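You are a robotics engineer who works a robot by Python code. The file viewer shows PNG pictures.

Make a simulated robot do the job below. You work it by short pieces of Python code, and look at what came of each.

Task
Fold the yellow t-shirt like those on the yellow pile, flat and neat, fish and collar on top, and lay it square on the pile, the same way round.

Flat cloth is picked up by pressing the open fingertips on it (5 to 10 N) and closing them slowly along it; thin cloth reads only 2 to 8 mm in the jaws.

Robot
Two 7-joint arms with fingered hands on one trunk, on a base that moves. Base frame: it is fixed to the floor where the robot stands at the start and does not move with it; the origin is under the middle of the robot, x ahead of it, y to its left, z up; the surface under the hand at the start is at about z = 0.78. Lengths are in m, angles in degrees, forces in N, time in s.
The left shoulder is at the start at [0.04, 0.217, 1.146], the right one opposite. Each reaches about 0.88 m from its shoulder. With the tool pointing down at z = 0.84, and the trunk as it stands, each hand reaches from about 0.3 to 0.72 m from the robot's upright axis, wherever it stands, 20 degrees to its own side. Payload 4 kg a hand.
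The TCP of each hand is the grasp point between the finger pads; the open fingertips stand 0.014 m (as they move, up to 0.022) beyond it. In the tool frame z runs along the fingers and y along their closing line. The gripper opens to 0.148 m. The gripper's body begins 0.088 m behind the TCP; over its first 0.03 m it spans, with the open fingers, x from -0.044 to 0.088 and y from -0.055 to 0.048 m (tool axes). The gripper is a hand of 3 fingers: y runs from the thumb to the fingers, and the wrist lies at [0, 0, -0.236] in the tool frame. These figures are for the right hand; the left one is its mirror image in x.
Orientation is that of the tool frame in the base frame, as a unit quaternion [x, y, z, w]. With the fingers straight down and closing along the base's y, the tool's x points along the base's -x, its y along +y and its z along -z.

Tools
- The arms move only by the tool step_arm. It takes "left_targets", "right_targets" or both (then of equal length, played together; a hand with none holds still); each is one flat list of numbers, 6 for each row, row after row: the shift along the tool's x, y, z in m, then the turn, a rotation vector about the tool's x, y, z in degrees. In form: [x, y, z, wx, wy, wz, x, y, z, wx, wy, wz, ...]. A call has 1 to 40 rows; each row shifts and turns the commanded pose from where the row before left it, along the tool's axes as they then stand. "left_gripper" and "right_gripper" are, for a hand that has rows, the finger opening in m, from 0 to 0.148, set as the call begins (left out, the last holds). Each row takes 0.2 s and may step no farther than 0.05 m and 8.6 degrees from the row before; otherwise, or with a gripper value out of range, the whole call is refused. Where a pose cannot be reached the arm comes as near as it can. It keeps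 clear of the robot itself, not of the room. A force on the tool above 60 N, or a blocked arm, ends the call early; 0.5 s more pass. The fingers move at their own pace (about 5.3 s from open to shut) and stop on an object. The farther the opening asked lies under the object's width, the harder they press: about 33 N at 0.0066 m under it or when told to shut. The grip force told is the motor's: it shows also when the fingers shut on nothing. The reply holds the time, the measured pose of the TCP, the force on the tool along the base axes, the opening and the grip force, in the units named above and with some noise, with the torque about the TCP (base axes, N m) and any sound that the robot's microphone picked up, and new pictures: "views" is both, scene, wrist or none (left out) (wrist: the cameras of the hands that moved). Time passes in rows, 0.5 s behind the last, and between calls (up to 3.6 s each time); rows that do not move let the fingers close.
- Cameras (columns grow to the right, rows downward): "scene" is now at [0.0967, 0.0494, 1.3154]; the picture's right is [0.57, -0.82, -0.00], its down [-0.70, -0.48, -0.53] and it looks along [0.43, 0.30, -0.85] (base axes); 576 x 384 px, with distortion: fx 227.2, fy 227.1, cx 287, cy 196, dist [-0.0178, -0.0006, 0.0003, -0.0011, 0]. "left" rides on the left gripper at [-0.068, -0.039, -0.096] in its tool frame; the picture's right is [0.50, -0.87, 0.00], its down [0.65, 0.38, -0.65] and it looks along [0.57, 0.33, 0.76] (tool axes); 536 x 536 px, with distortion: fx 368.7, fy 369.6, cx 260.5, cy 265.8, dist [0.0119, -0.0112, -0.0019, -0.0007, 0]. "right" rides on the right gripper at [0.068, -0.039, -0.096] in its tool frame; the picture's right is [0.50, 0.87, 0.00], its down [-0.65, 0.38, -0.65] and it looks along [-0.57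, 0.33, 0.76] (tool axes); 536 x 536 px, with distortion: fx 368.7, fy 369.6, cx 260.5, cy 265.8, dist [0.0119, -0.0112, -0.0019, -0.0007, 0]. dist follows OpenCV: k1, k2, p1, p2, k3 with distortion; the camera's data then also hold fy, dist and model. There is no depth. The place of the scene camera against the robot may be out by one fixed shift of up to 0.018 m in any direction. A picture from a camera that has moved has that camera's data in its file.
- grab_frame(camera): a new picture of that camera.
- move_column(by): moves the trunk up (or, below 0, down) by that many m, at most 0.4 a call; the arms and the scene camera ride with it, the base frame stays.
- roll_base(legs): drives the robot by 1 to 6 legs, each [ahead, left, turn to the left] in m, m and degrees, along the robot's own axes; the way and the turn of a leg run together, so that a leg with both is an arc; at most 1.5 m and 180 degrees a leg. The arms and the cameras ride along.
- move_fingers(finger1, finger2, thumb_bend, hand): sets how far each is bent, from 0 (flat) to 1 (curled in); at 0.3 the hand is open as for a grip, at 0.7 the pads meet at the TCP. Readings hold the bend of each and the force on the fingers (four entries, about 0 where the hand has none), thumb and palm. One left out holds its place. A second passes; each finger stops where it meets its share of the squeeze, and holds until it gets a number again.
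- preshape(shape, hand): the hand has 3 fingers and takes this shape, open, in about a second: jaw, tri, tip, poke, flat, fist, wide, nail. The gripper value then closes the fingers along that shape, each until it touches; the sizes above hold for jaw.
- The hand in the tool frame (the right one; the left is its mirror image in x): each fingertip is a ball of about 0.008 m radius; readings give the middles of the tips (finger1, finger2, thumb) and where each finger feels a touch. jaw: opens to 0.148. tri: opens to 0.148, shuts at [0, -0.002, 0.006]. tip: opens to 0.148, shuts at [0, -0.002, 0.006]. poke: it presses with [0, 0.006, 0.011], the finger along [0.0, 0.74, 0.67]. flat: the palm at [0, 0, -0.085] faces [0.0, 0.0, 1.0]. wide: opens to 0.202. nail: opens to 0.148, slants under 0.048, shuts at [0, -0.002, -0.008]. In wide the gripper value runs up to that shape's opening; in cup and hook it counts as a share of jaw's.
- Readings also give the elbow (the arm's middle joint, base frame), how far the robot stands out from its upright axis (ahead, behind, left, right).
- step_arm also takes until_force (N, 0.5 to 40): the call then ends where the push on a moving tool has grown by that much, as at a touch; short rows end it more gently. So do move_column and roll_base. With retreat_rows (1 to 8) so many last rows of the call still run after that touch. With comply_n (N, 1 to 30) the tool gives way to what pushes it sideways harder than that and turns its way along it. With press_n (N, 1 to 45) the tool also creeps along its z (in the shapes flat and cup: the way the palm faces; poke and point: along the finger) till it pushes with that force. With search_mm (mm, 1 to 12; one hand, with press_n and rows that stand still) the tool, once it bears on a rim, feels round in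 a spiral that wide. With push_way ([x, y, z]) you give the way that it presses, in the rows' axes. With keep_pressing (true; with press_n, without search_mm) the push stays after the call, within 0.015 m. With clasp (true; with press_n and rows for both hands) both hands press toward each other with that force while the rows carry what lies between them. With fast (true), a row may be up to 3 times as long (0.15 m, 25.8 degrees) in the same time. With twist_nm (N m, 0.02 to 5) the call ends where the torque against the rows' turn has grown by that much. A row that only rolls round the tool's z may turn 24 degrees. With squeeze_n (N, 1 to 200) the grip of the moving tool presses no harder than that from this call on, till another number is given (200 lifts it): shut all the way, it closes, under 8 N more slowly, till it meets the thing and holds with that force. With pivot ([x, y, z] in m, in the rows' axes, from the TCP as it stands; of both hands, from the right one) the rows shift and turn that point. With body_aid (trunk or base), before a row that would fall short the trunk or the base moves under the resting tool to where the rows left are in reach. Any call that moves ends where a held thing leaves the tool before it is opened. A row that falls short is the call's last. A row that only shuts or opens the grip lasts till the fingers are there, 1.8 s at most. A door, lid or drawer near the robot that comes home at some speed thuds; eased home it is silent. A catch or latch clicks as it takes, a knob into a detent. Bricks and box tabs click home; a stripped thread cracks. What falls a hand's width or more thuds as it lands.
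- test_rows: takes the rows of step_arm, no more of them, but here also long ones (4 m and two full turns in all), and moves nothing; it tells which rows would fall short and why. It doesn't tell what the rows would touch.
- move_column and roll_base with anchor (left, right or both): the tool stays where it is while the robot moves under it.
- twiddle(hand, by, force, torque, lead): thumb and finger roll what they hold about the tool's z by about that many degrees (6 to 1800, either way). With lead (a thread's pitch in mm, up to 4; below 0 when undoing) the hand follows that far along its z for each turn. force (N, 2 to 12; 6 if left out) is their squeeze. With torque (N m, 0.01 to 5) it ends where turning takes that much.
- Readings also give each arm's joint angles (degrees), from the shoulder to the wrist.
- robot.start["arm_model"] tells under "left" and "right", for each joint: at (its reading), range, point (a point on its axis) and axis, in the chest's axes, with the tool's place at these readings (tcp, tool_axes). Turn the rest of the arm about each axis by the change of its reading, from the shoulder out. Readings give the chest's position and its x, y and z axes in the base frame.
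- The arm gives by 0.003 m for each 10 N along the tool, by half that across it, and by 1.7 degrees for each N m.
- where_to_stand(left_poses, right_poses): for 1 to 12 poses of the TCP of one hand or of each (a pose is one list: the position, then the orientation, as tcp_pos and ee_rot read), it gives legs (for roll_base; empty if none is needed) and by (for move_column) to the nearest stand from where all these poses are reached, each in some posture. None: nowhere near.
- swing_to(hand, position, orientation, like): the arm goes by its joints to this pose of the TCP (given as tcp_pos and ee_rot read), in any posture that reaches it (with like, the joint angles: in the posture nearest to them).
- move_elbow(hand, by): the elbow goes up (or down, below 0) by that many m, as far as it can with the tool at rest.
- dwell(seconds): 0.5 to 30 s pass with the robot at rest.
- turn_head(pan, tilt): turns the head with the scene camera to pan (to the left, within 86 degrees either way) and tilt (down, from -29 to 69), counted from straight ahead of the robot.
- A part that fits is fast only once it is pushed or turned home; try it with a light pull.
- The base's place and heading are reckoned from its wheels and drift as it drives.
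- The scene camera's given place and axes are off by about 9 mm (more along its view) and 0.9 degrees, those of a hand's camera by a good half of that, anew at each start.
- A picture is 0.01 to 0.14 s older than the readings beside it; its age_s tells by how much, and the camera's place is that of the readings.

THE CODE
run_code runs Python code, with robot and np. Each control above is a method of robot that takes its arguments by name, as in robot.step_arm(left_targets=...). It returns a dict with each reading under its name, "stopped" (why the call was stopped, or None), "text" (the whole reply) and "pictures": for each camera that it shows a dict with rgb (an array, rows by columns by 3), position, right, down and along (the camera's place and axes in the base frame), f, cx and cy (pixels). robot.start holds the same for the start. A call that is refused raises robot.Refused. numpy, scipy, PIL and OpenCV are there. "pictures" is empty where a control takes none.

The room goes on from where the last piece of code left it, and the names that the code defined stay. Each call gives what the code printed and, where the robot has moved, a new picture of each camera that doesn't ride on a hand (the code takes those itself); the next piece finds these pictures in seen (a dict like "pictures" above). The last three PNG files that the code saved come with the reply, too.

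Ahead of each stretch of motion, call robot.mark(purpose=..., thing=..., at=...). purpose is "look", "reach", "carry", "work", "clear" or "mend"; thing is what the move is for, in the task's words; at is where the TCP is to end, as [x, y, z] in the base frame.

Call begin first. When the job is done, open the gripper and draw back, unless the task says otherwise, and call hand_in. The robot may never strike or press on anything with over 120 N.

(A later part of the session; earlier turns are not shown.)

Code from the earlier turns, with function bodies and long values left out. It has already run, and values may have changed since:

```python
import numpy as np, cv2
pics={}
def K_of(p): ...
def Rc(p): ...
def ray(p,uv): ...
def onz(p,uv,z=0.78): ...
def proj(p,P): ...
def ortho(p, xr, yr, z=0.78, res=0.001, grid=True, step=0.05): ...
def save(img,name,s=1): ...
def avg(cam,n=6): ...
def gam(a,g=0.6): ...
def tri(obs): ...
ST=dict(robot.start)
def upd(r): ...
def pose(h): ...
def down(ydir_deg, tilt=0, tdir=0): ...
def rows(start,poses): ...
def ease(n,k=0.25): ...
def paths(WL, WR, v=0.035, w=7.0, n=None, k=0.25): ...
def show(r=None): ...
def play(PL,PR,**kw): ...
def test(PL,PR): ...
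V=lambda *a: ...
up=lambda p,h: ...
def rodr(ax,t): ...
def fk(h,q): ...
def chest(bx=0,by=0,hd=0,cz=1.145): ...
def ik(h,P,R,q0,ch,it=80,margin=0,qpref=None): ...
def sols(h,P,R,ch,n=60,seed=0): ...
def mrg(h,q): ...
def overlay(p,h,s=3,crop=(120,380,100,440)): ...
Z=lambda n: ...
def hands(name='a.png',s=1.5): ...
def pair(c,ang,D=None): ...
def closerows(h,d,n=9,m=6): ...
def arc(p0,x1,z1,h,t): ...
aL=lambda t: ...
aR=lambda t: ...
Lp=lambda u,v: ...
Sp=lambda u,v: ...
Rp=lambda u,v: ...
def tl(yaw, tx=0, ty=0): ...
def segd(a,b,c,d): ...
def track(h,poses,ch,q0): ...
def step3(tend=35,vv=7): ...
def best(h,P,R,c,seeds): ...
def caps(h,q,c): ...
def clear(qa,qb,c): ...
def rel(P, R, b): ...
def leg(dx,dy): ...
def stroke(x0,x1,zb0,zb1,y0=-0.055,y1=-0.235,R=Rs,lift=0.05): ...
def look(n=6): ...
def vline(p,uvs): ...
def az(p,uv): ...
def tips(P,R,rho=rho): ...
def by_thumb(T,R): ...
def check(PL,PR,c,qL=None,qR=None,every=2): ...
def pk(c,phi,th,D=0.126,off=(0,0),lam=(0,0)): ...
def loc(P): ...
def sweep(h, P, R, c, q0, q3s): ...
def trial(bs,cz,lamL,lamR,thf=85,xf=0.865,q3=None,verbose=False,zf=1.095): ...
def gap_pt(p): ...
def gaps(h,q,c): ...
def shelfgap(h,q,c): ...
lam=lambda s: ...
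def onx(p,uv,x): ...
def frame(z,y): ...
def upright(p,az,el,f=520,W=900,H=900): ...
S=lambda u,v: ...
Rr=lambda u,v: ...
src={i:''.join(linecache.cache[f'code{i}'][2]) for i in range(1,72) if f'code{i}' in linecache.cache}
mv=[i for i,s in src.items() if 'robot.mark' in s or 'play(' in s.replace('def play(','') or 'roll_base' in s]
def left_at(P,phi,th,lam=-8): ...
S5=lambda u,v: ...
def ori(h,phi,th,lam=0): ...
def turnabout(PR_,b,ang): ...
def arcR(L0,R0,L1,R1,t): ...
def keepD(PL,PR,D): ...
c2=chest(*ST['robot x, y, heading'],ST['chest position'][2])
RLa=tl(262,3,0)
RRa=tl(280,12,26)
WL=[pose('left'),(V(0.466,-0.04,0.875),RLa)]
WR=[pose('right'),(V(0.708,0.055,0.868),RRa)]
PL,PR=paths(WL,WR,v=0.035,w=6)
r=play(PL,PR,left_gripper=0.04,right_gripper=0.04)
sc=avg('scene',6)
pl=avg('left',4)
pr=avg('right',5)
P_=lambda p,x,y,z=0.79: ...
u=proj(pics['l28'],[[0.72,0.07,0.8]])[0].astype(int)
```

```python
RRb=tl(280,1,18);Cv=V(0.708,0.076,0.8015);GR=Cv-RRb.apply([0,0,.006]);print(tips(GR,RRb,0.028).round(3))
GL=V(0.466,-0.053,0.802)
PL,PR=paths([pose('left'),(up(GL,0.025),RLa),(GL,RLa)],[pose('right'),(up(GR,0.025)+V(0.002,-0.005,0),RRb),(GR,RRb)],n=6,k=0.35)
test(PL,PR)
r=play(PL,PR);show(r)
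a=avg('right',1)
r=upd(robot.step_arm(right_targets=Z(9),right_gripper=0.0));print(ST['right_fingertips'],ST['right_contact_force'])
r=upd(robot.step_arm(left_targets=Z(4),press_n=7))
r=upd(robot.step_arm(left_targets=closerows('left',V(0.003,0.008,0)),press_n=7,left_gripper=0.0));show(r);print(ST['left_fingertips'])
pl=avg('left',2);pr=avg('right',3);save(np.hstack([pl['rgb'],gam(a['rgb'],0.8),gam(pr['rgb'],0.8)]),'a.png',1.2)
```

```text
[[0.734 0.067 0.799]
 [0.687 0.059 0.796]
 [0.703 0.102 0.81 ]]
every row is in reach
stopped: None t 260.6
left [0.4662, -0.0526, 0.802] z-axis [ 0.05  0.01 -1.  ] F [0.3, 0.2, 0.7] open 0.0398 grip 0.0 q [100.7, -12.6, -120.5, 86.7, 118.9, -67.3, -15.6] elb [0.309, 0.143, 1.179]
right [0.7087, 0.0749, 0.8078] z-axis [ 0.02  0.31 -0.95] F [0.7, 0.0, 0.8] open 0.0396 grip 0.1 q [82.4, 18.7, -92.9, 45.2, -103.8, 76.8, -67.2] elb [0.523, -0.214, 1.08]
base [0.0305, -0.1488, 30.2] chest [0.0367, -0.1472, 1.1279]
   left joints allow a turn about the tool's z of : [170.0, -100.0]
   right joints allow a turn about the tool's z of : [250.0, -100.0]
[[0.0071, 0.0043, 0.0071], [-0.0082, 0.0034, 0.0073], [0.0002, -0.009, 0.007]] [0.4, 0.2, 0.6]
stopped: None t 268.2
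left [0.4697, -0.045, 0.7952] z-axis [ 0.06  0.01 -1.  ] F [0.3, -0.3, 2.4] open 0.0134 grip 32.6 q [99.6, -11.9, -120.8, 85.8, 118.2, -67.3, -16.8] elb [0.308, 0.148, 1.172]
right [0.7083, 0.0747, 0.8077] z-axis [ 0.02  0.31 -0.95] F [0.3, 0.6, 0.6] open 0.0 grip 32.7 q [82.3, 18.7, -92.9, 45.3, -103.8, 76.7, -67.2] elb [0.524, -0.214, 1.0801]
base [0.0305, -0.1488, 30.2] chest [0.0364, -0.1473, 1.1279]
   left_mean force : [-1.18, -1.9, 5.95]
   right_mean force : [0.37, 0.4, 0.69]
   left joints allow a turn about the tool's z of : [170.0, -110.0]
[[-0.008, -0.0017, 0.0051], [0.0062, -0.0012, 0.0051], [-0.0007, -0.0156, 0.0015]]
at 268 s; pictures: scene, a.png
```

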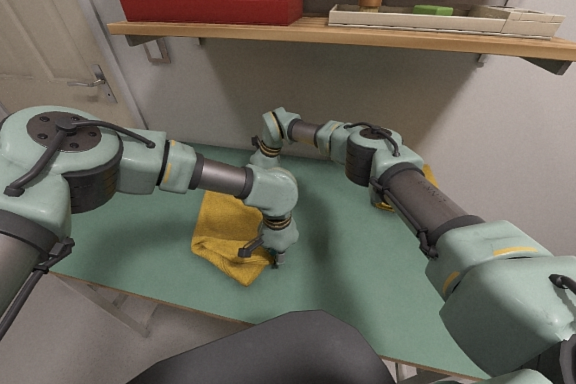

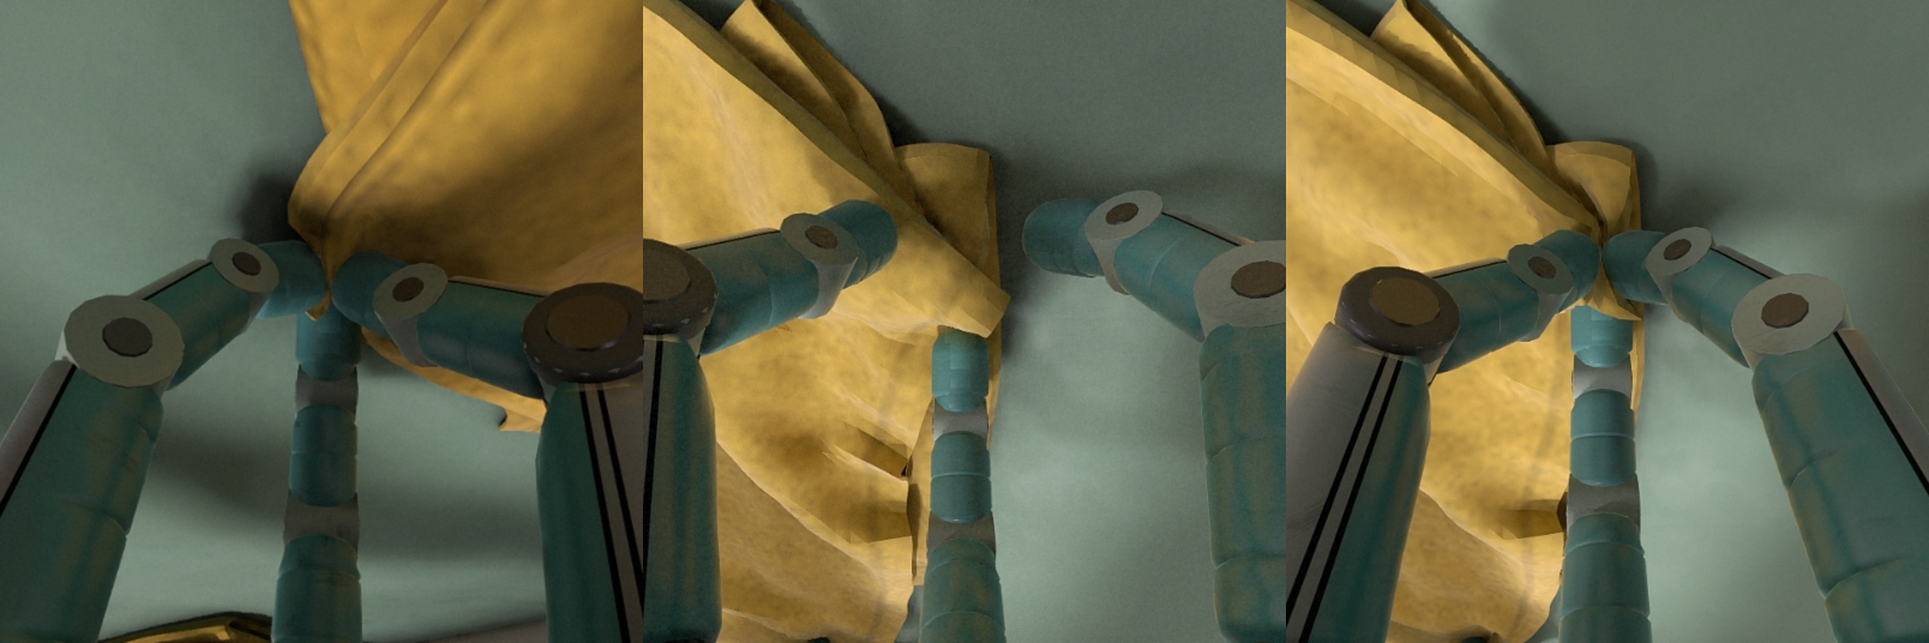

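```python
robot.mark(purpose='mend',thing='yellow t-shirt: open the half fold again',at=[0.70,0.48,0.81])
WL=[pose('left'),(V(0.462,-0.025,0.84),tl(265,3,2)),(V(0.43,0.075,0.915),tl(272,5,5))]
WR=[pose('right'),(V(0.708,0.088,0.845),tl(278,4,19)),(V(0.708,0.145,0.895),tl(272,14,22))]
PL,PR=paths(WL,WR,v=0.022,w=5);q2=check(PL,PR,c2,every=3)
r=play(PL,PR);show(r)
sc=avg('scene',3);save(sc['rgb'][80:320,100:400],'b.png',4)
pl,pr=hands()
```

```text
0 [0.588 0.017 0.809] e 0.000 0.000 shelf 0.209 0.109 arm 0.036 [ 100  -11 -121   86  119  -68  -17] [  82   18  -93   44 -104   77  -68]
3 [0.583 0.039 0.854] e 0.000 0.000 shelf 0.189 0.079 arm 0.053 [ 107   -8 -120   92  124  -70  -13] [  86   18  -93   49 -106   77  -59]
6 [0.576 0.076 0.889] e 0.000 0.000 shelf 0.189 0.054 arm 0.082 [ 113   -1 -120   99  125  -71  -11] [  88   17  -93   52 -110   74  -50]
9 [0.569 0.11  0.905] e 0.000 0.000 shelf 0.200 0.048 arm 0.099 [ 117    6 -121  103  125  -71  -11] [  89   14  -94   51 -113   73  -44]
stopped: None t 270.9
left [0.4291, 0.0758, 0.9141] z-axis [ 0.08  0.08 -0.99] F [0.7, -0.3, -0.4] open 0.0134 grip 33.1 q [117.4, 5.7, -120.5, 103.9, 125.6, -71.3, -10.5] elb [0.237, 0.235, 1.282]
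right [0.7075, 0.1454, 0.8951] z-axis [ 0.22  0.36 -0.91] F [-0.1, 0.2, -0.5] open 0.0 grip 32.9 q [90.1, 14.6, -93.8, 52.3, -112.5, 73.2, -43.4] elb [0.518, -0.188, 1.126]
base [0.0305, -0.1488, 30.2] chest [0.0363, -0.1463, 1.1267]
   left joints allow a turn about the tool's z of : [210.0, -210.0]
   right joints allow a turn about the tool's z of : [230.0, -130.0]
at 272 s; pictures: scene, b.png, a.png
```

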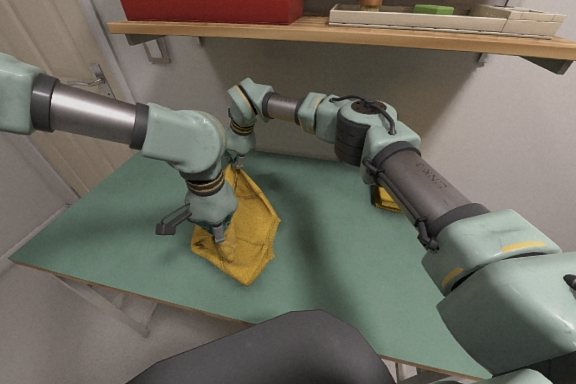

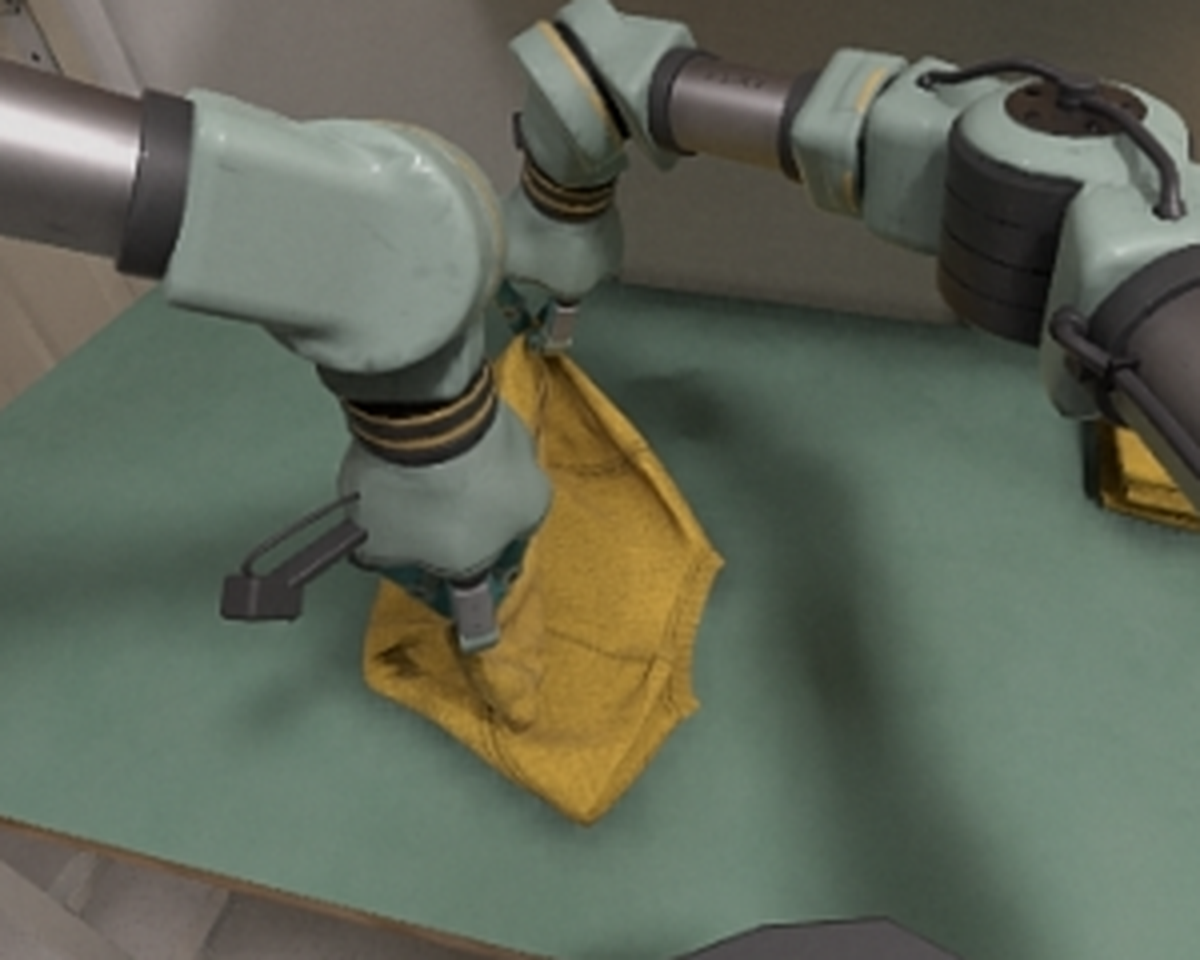

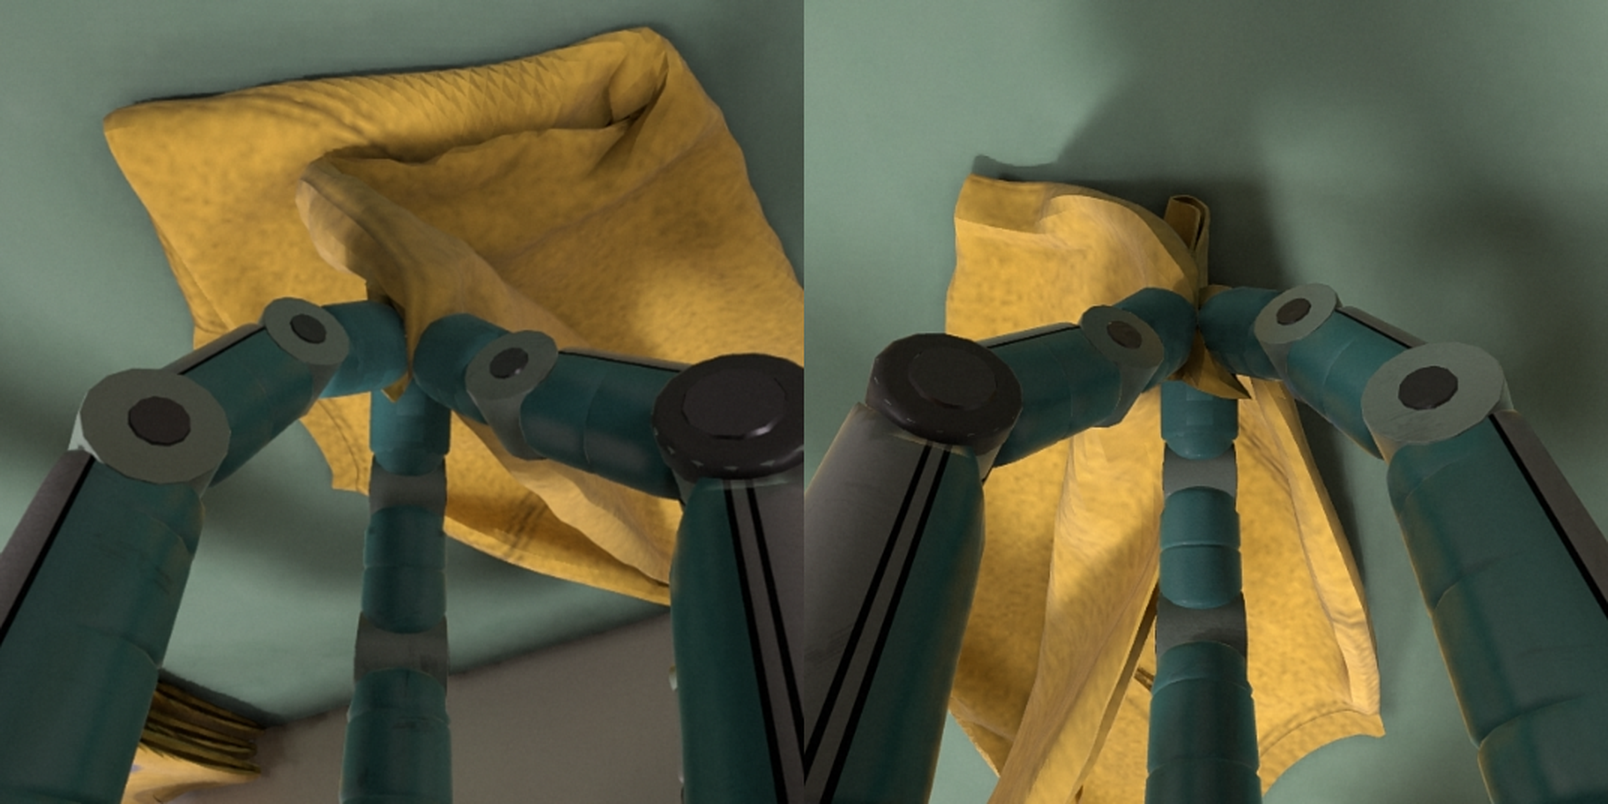

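```python
sc=avg('scene',8);pl=avg('left',4);pr=avg('right',6)
pics['s30']=sc;pics['r30']=pr;pics['l30']=pl
save(np.hstack([ortho(p,(0.32,0.86),(-0.10,0.32),z=0.787,res=0.0006,step=0.04) for p in(sc,pr)]),'a.png',1.2)
save(gam(pr['rgb'][90:400,170:420],0.7),'b.png',3.6)
save(gam(sc['rgb'][150:240,205:295],0.8),'c.png',11)
```

```text
at 272 s; pictures: a.png, b.png, c.png
```

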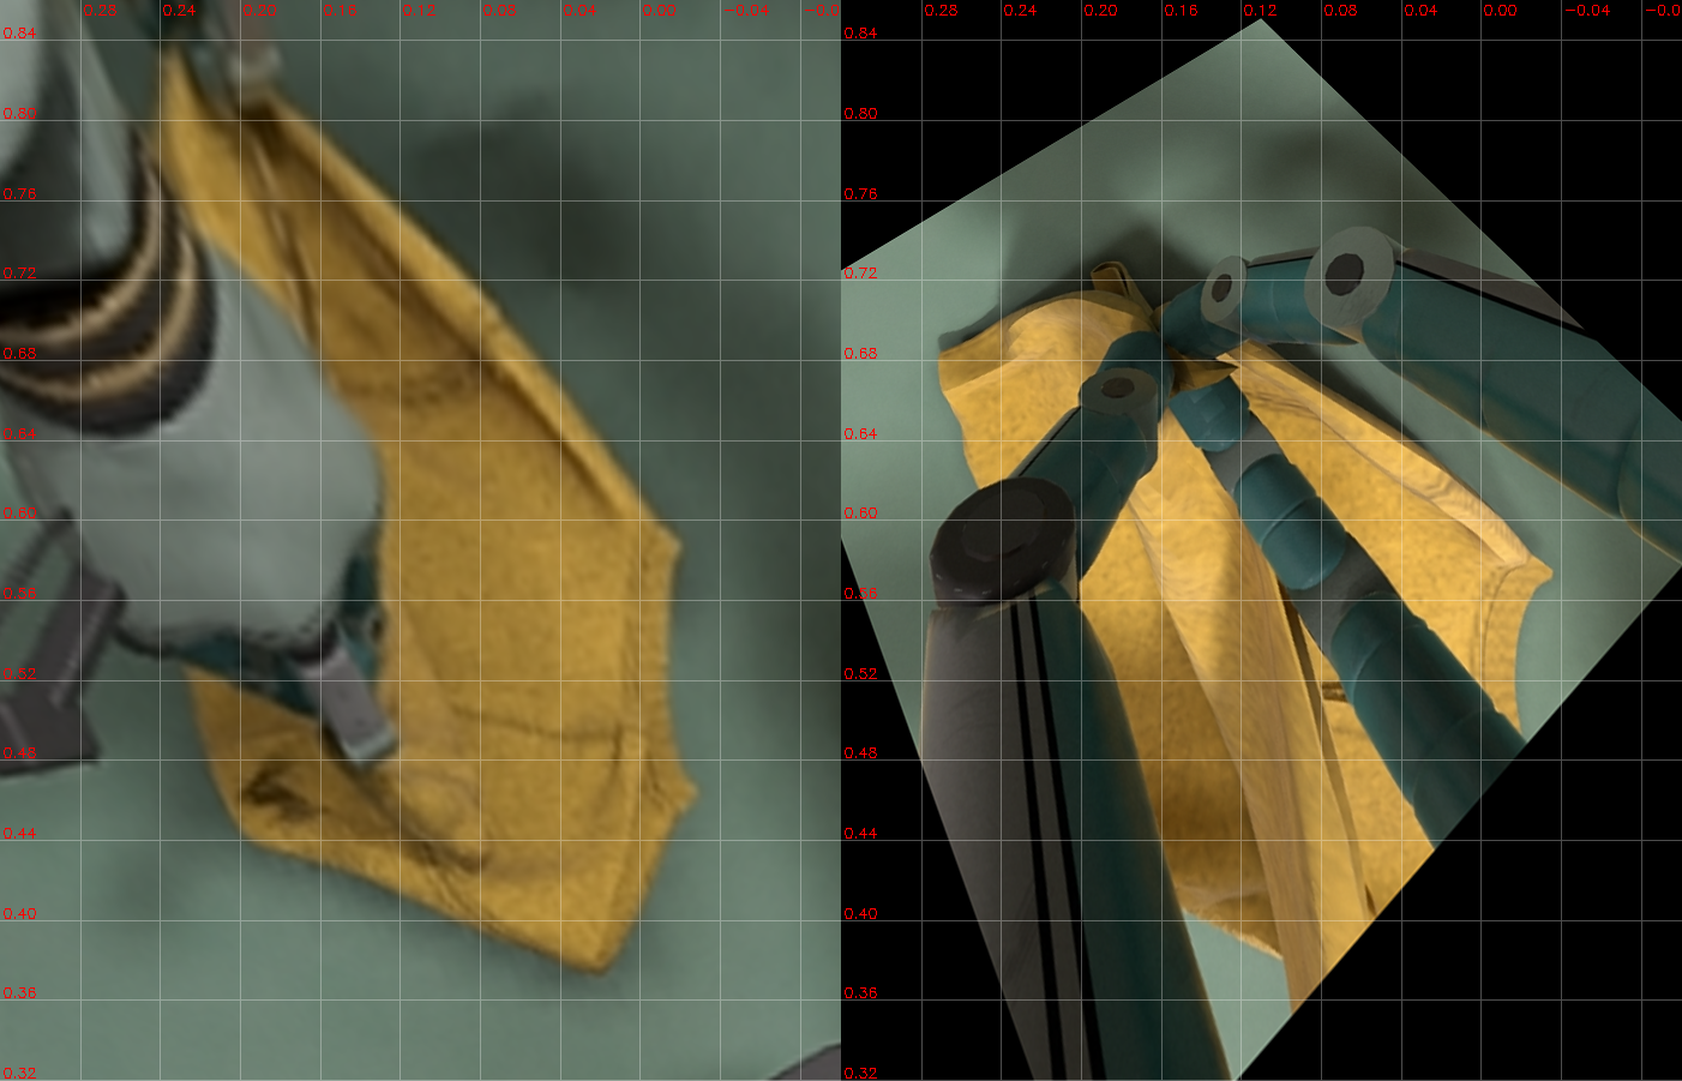

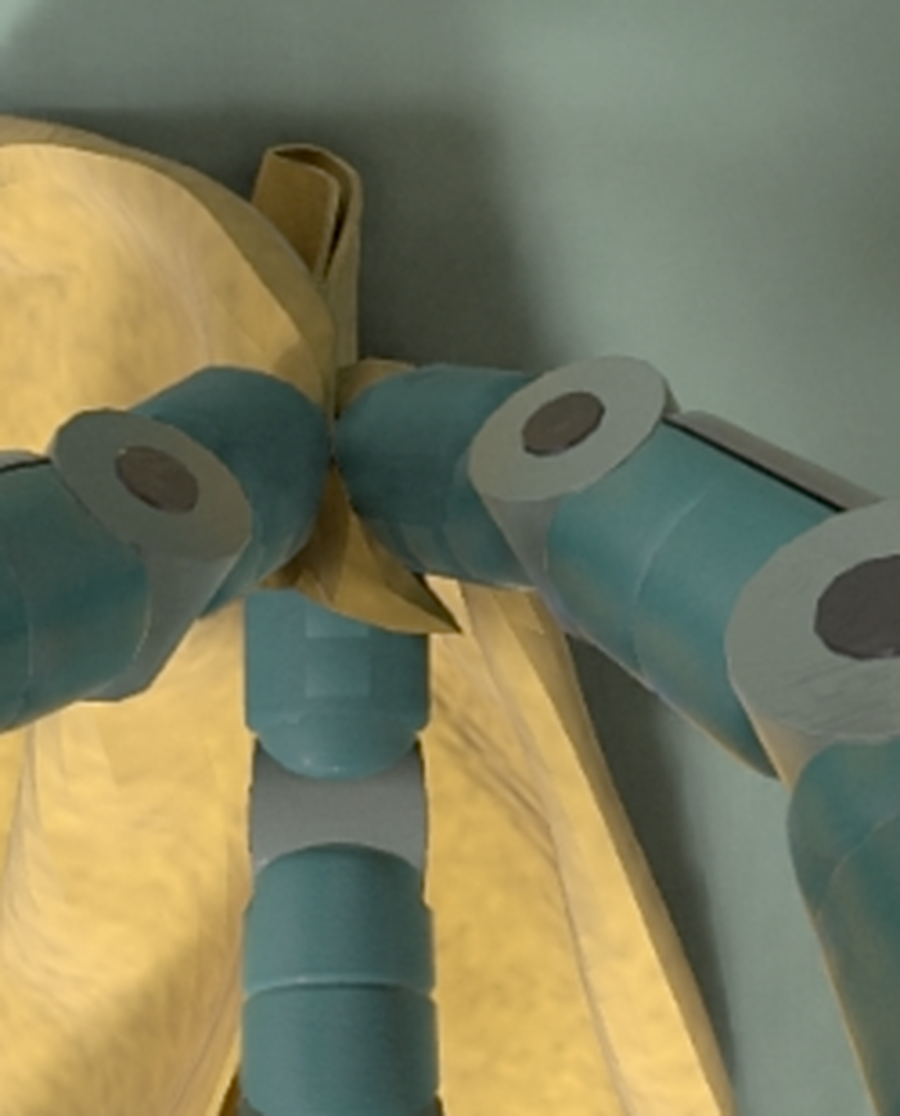

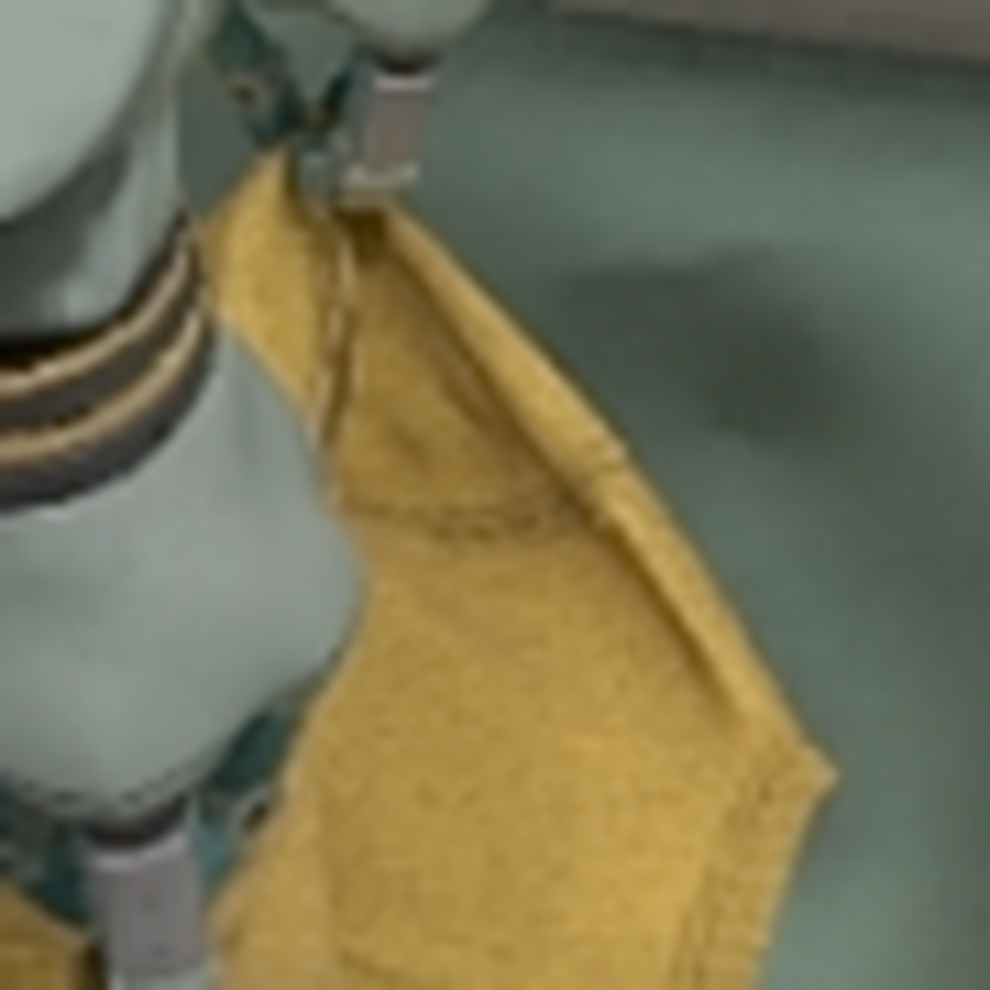

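```python
robot.mark(purpose='mend',thing='yellow t-shirt: lay out the far sleeve caught with the hem corner',at=[0.778,0.11,0.815])
WL=[pose('left'),(V(0.455,0.11,0.925),tl(272,5,5)),(V(0.485,0.14,0.93),tl(272,6,5))]
WR=[pose('right'),(V(0.748,0.128,0.862),tl(272,20,18)),(V(0.778,0.112,0.818),tl(272,26,15))]
PL,PR=paths(WL,WR,v=0.02,w=5);q2=check(PL,PR,c2,every=3);test(PL,PR)
r=play(PL,PR);show(r)
r=upd(robot.step_arm(right_targets=Z(7),right_gripper=0.036))
sc=avg('scene',3);save(sc['rgb'][80:320,100:400],'b.png',4)
pl,pr=hands()
```

```text
0 [0.574 0.112 0.903] e 0.000 0.000 shelf 0.196 0.052 arm 0.100 [ 116    6 -121  102  126  -72  -12] [  89   13  -94   49 -112   72  -45]
3 [0.607 0.12  0.891] e 0.000 0.000 shelf 0.171 0.089 arm 0.099 [ 115    8 -120   95  128  -75  -20] [  86   11  -97   41 -116   68  -47]
6 [0.632 0.126 0.874] e 0.000 0.000 shelf 0.151 0.125 arm 0.085 [ 113    9 -120   88  129  -77  -25] [  82    8  -98   34 -119   62  -46]
every row is in reach
stopped: None t 273.5
left [0.4856, 0.1405, 0.9295] z-axis [ 0.11  0.08 -0.99] F [1.6, -0.1, -0.6] open 0.0134 grip 33.0 q [113.6, 9.4, -118.9, 89.2, 129.1, -77.9, -24.2] elb [0.232, 0.259, 1.26]
right [0.7785, 0.1126, 0.8183] z-axis [ 0.43  0.24 -0.87] F [-2.9, 0.2, 1.2] open 0.0 grip 33.0 q [83.5, 10.2, -99.3, 38.5, -120.7, 62.7, -42.6] elb [0.505, -0.163, 1.081]
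base [0.0305, -0.1488, 30.2] chest [0.0365, -0.146, 1.1267]
   left joints allow a turn about the tool's z of : [190.0, -220.0]
   right joints allow a turn about the tool's z of : [230.0, -130.0]
at 278 s; pictures: scene, b.png, a.png
```

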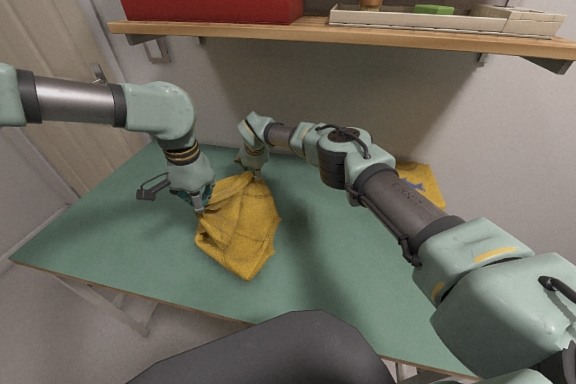

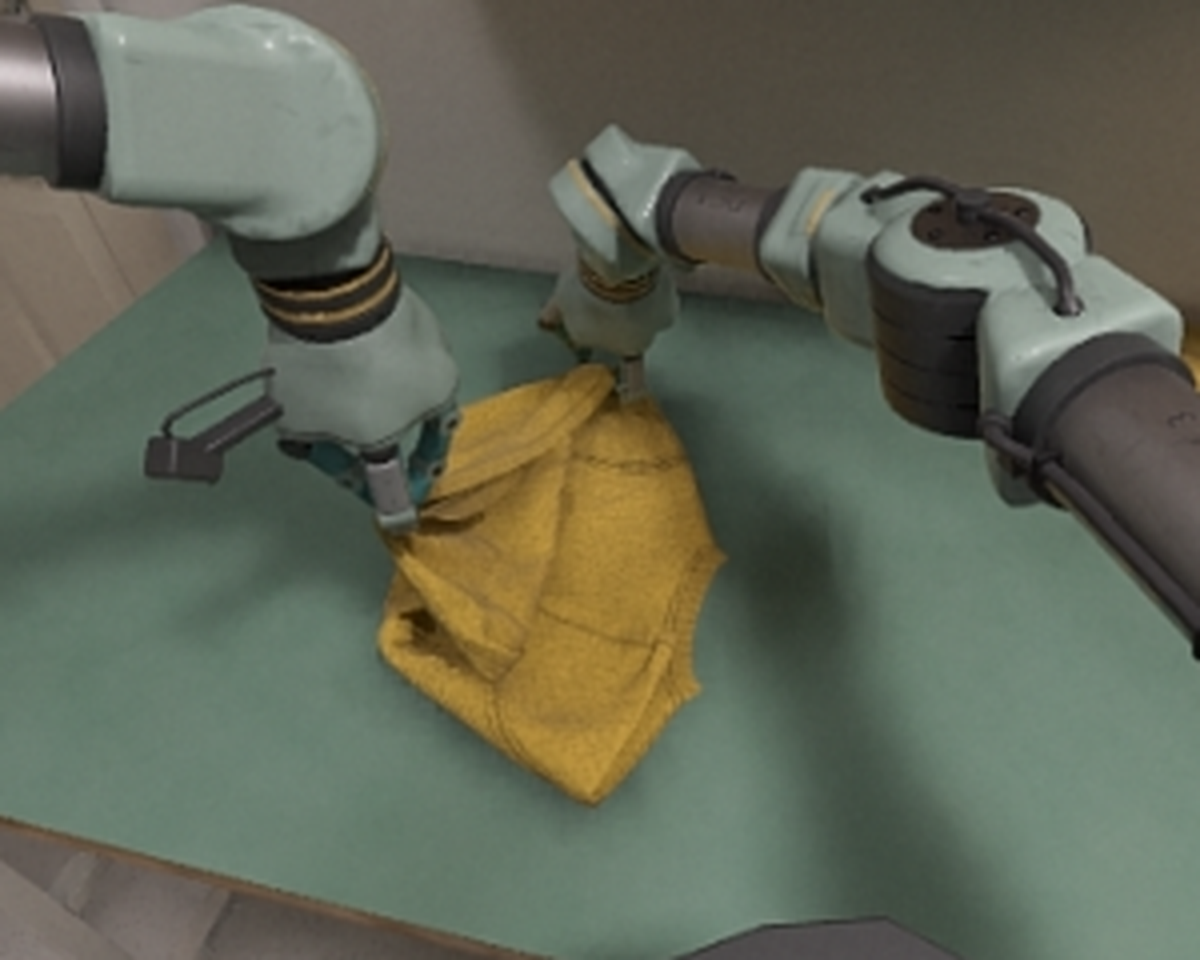

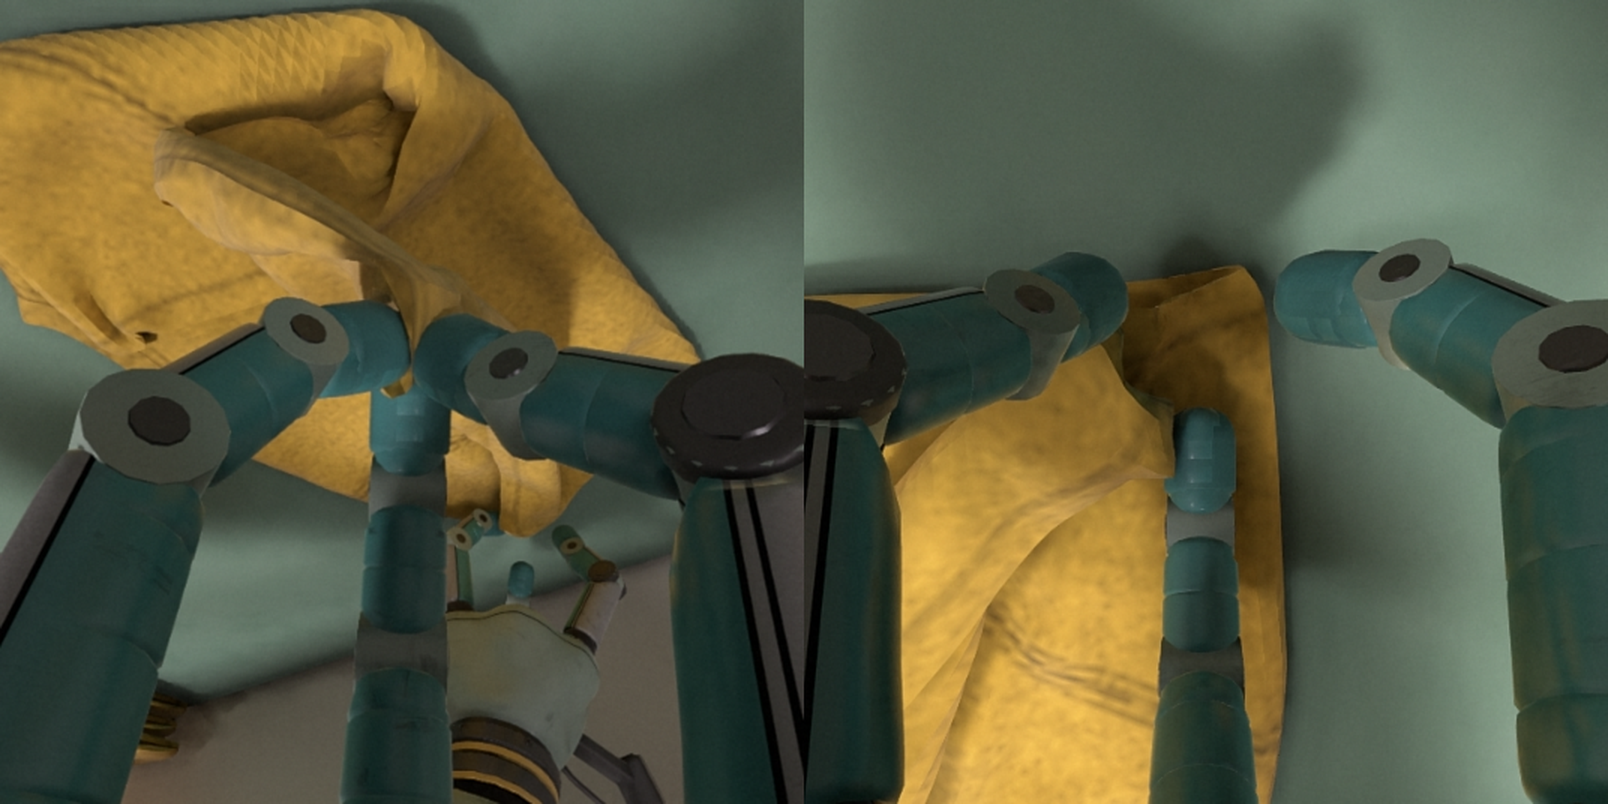

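```python
sc=avg('scene',6);pl=avg('left',5);pr=avg('right',5)
save(gam(pl['rgb'][270:400,280:440],0.7),'a.png',7);save(gam(pr['rgb'][150:440,60:340],0.7),'b.png',4)
print(tips(*pose('right'),0.026).round(3),pl['position'],pr['position'])
for a,b in(((353,357),(244,293)),((345,356),(246,315)),((370,350),(244,270))):
    print(tri([(pl,a),(pr,b)]))
print(tri([(sc,(595/4+100,368/4+80)),(pr,(244,285))]))
```

```text
[[0.803 0.1   0.82 ]
 [0.763 0.101 0.8  ]
 [0.78  0.138 0.819]] [0.407  0.169  1.0211] [0.7945 0.1261 0.9407]
(array([0.76504132, 0.11548283, 0.82133321]), [array([-4.2,  2.1]), array([-12.2,  -8.6])])
(array([0.75855732, 0.10982448, 0.82071161]), [array([-3.3,  1.8]), array([-9.5, -6.8])])
(array([0.77119511, 0.1266682 , 0.81774421]), [array([-10.7,   5. ]), array([-31. , -20.3])])
(array([0.76238289, 0.12032603, 0.81766846]), [array([ 2.7, -0.4]), array([-27.8,  -4. ])])
at 279 s; pictures: a.png, b.png
```

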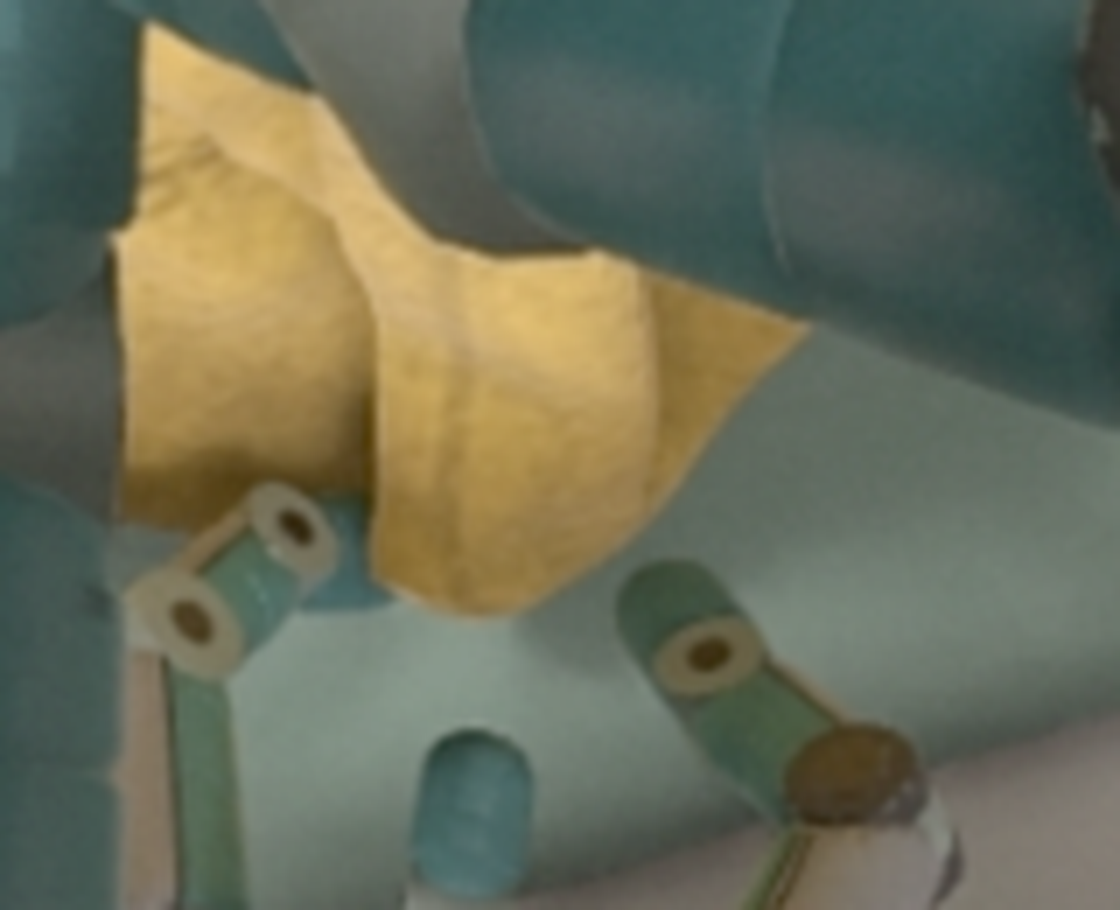

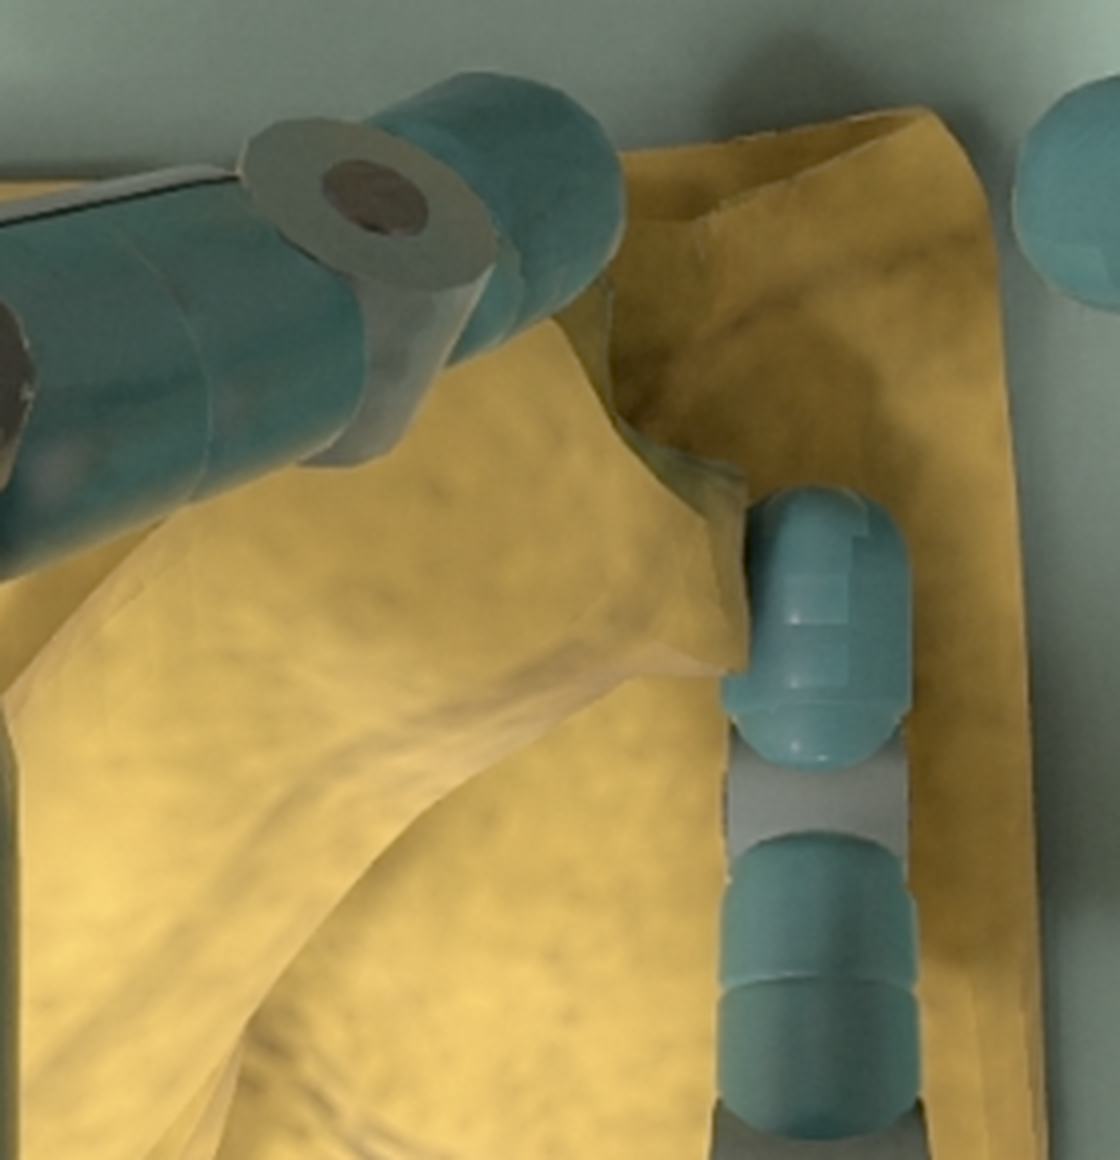

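```python
robot.mark(purpose='mend',thing='yellow t-shirt: far hem corner',at=[0.742,0.124,0.826])
RRc=tl(272,22,28);Cv=V(0.744,0.127,0.8205);GR=Cv-RRc.apply([0,0,.006]);print(tips(GR,RRc,0.026).round(3))
_,PR=paths(None,[pose('right'),(V(0.762,0.115,0.826),tl(272,24,26)),(GR,RRc)],n=5)
r=play(None,PR);a=avg('right',1);b=avg('left',1)
r=upd(robot.step_arm(right_targets=Z(8),right_gripper=0.0));show(r);print(ST['right_fingertips'])
pr=avg('right',3);pl=avg('left',2)
save(np.hstack([gam(a['rgb'],0.75),gam(pr['rgb'],0.75)]),'a.png',1.6)
save(np.hstack([gam(b['rgb'][270:400,280:440],0.7),gam(pl['rgb'][270:400,280:440],0.7)]),'b.png',5)
```

```text
[[0.767 0.114 0.823]
 [0.724 0.116 0.807]
 [0.741 0.15  0.832]]
stopped: None t 285.3
left [0.4856, 0.1407, 0.9297] z-axis [ 0.11  0.09 -0.99] F [-0.2, 0.3, 0.4] open 0.0134 grip 32.8 q [113.6, 9.4, -118.9, 89.2, 129.0, -77.9, -24.2] elb [0.232, 0.259, 1.26]
right [0.7421, 0.1248, 0.8255] z-axis [ 0.33  0.44 -0.83] F [0.2, -0.1, 0.5] open 0.0 grip 32.6 q [81.6, 19.9, -93.4, 56.4, -119.0, 56.1, -34.6] elb [0.525, -0.222, 1.074]
base [0.0305, -0.1488, 30.2] chest [0.0364, -0.1463, 1.1267]
   left_mean force : [-0.16, -0.13, 0.05]
   right_mean force : [0.08, 0.13, 0.39]
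   right joints allow a turn about the tool's z of : [230.0, -140.0]
[[0.0073, 0.0038, 0.0084], [-0.0058, 0.0061, 0.0088], [0.0001, -0.0019, 0.0057]]
at 285 s; pictures: scene, a.png, b.png
```

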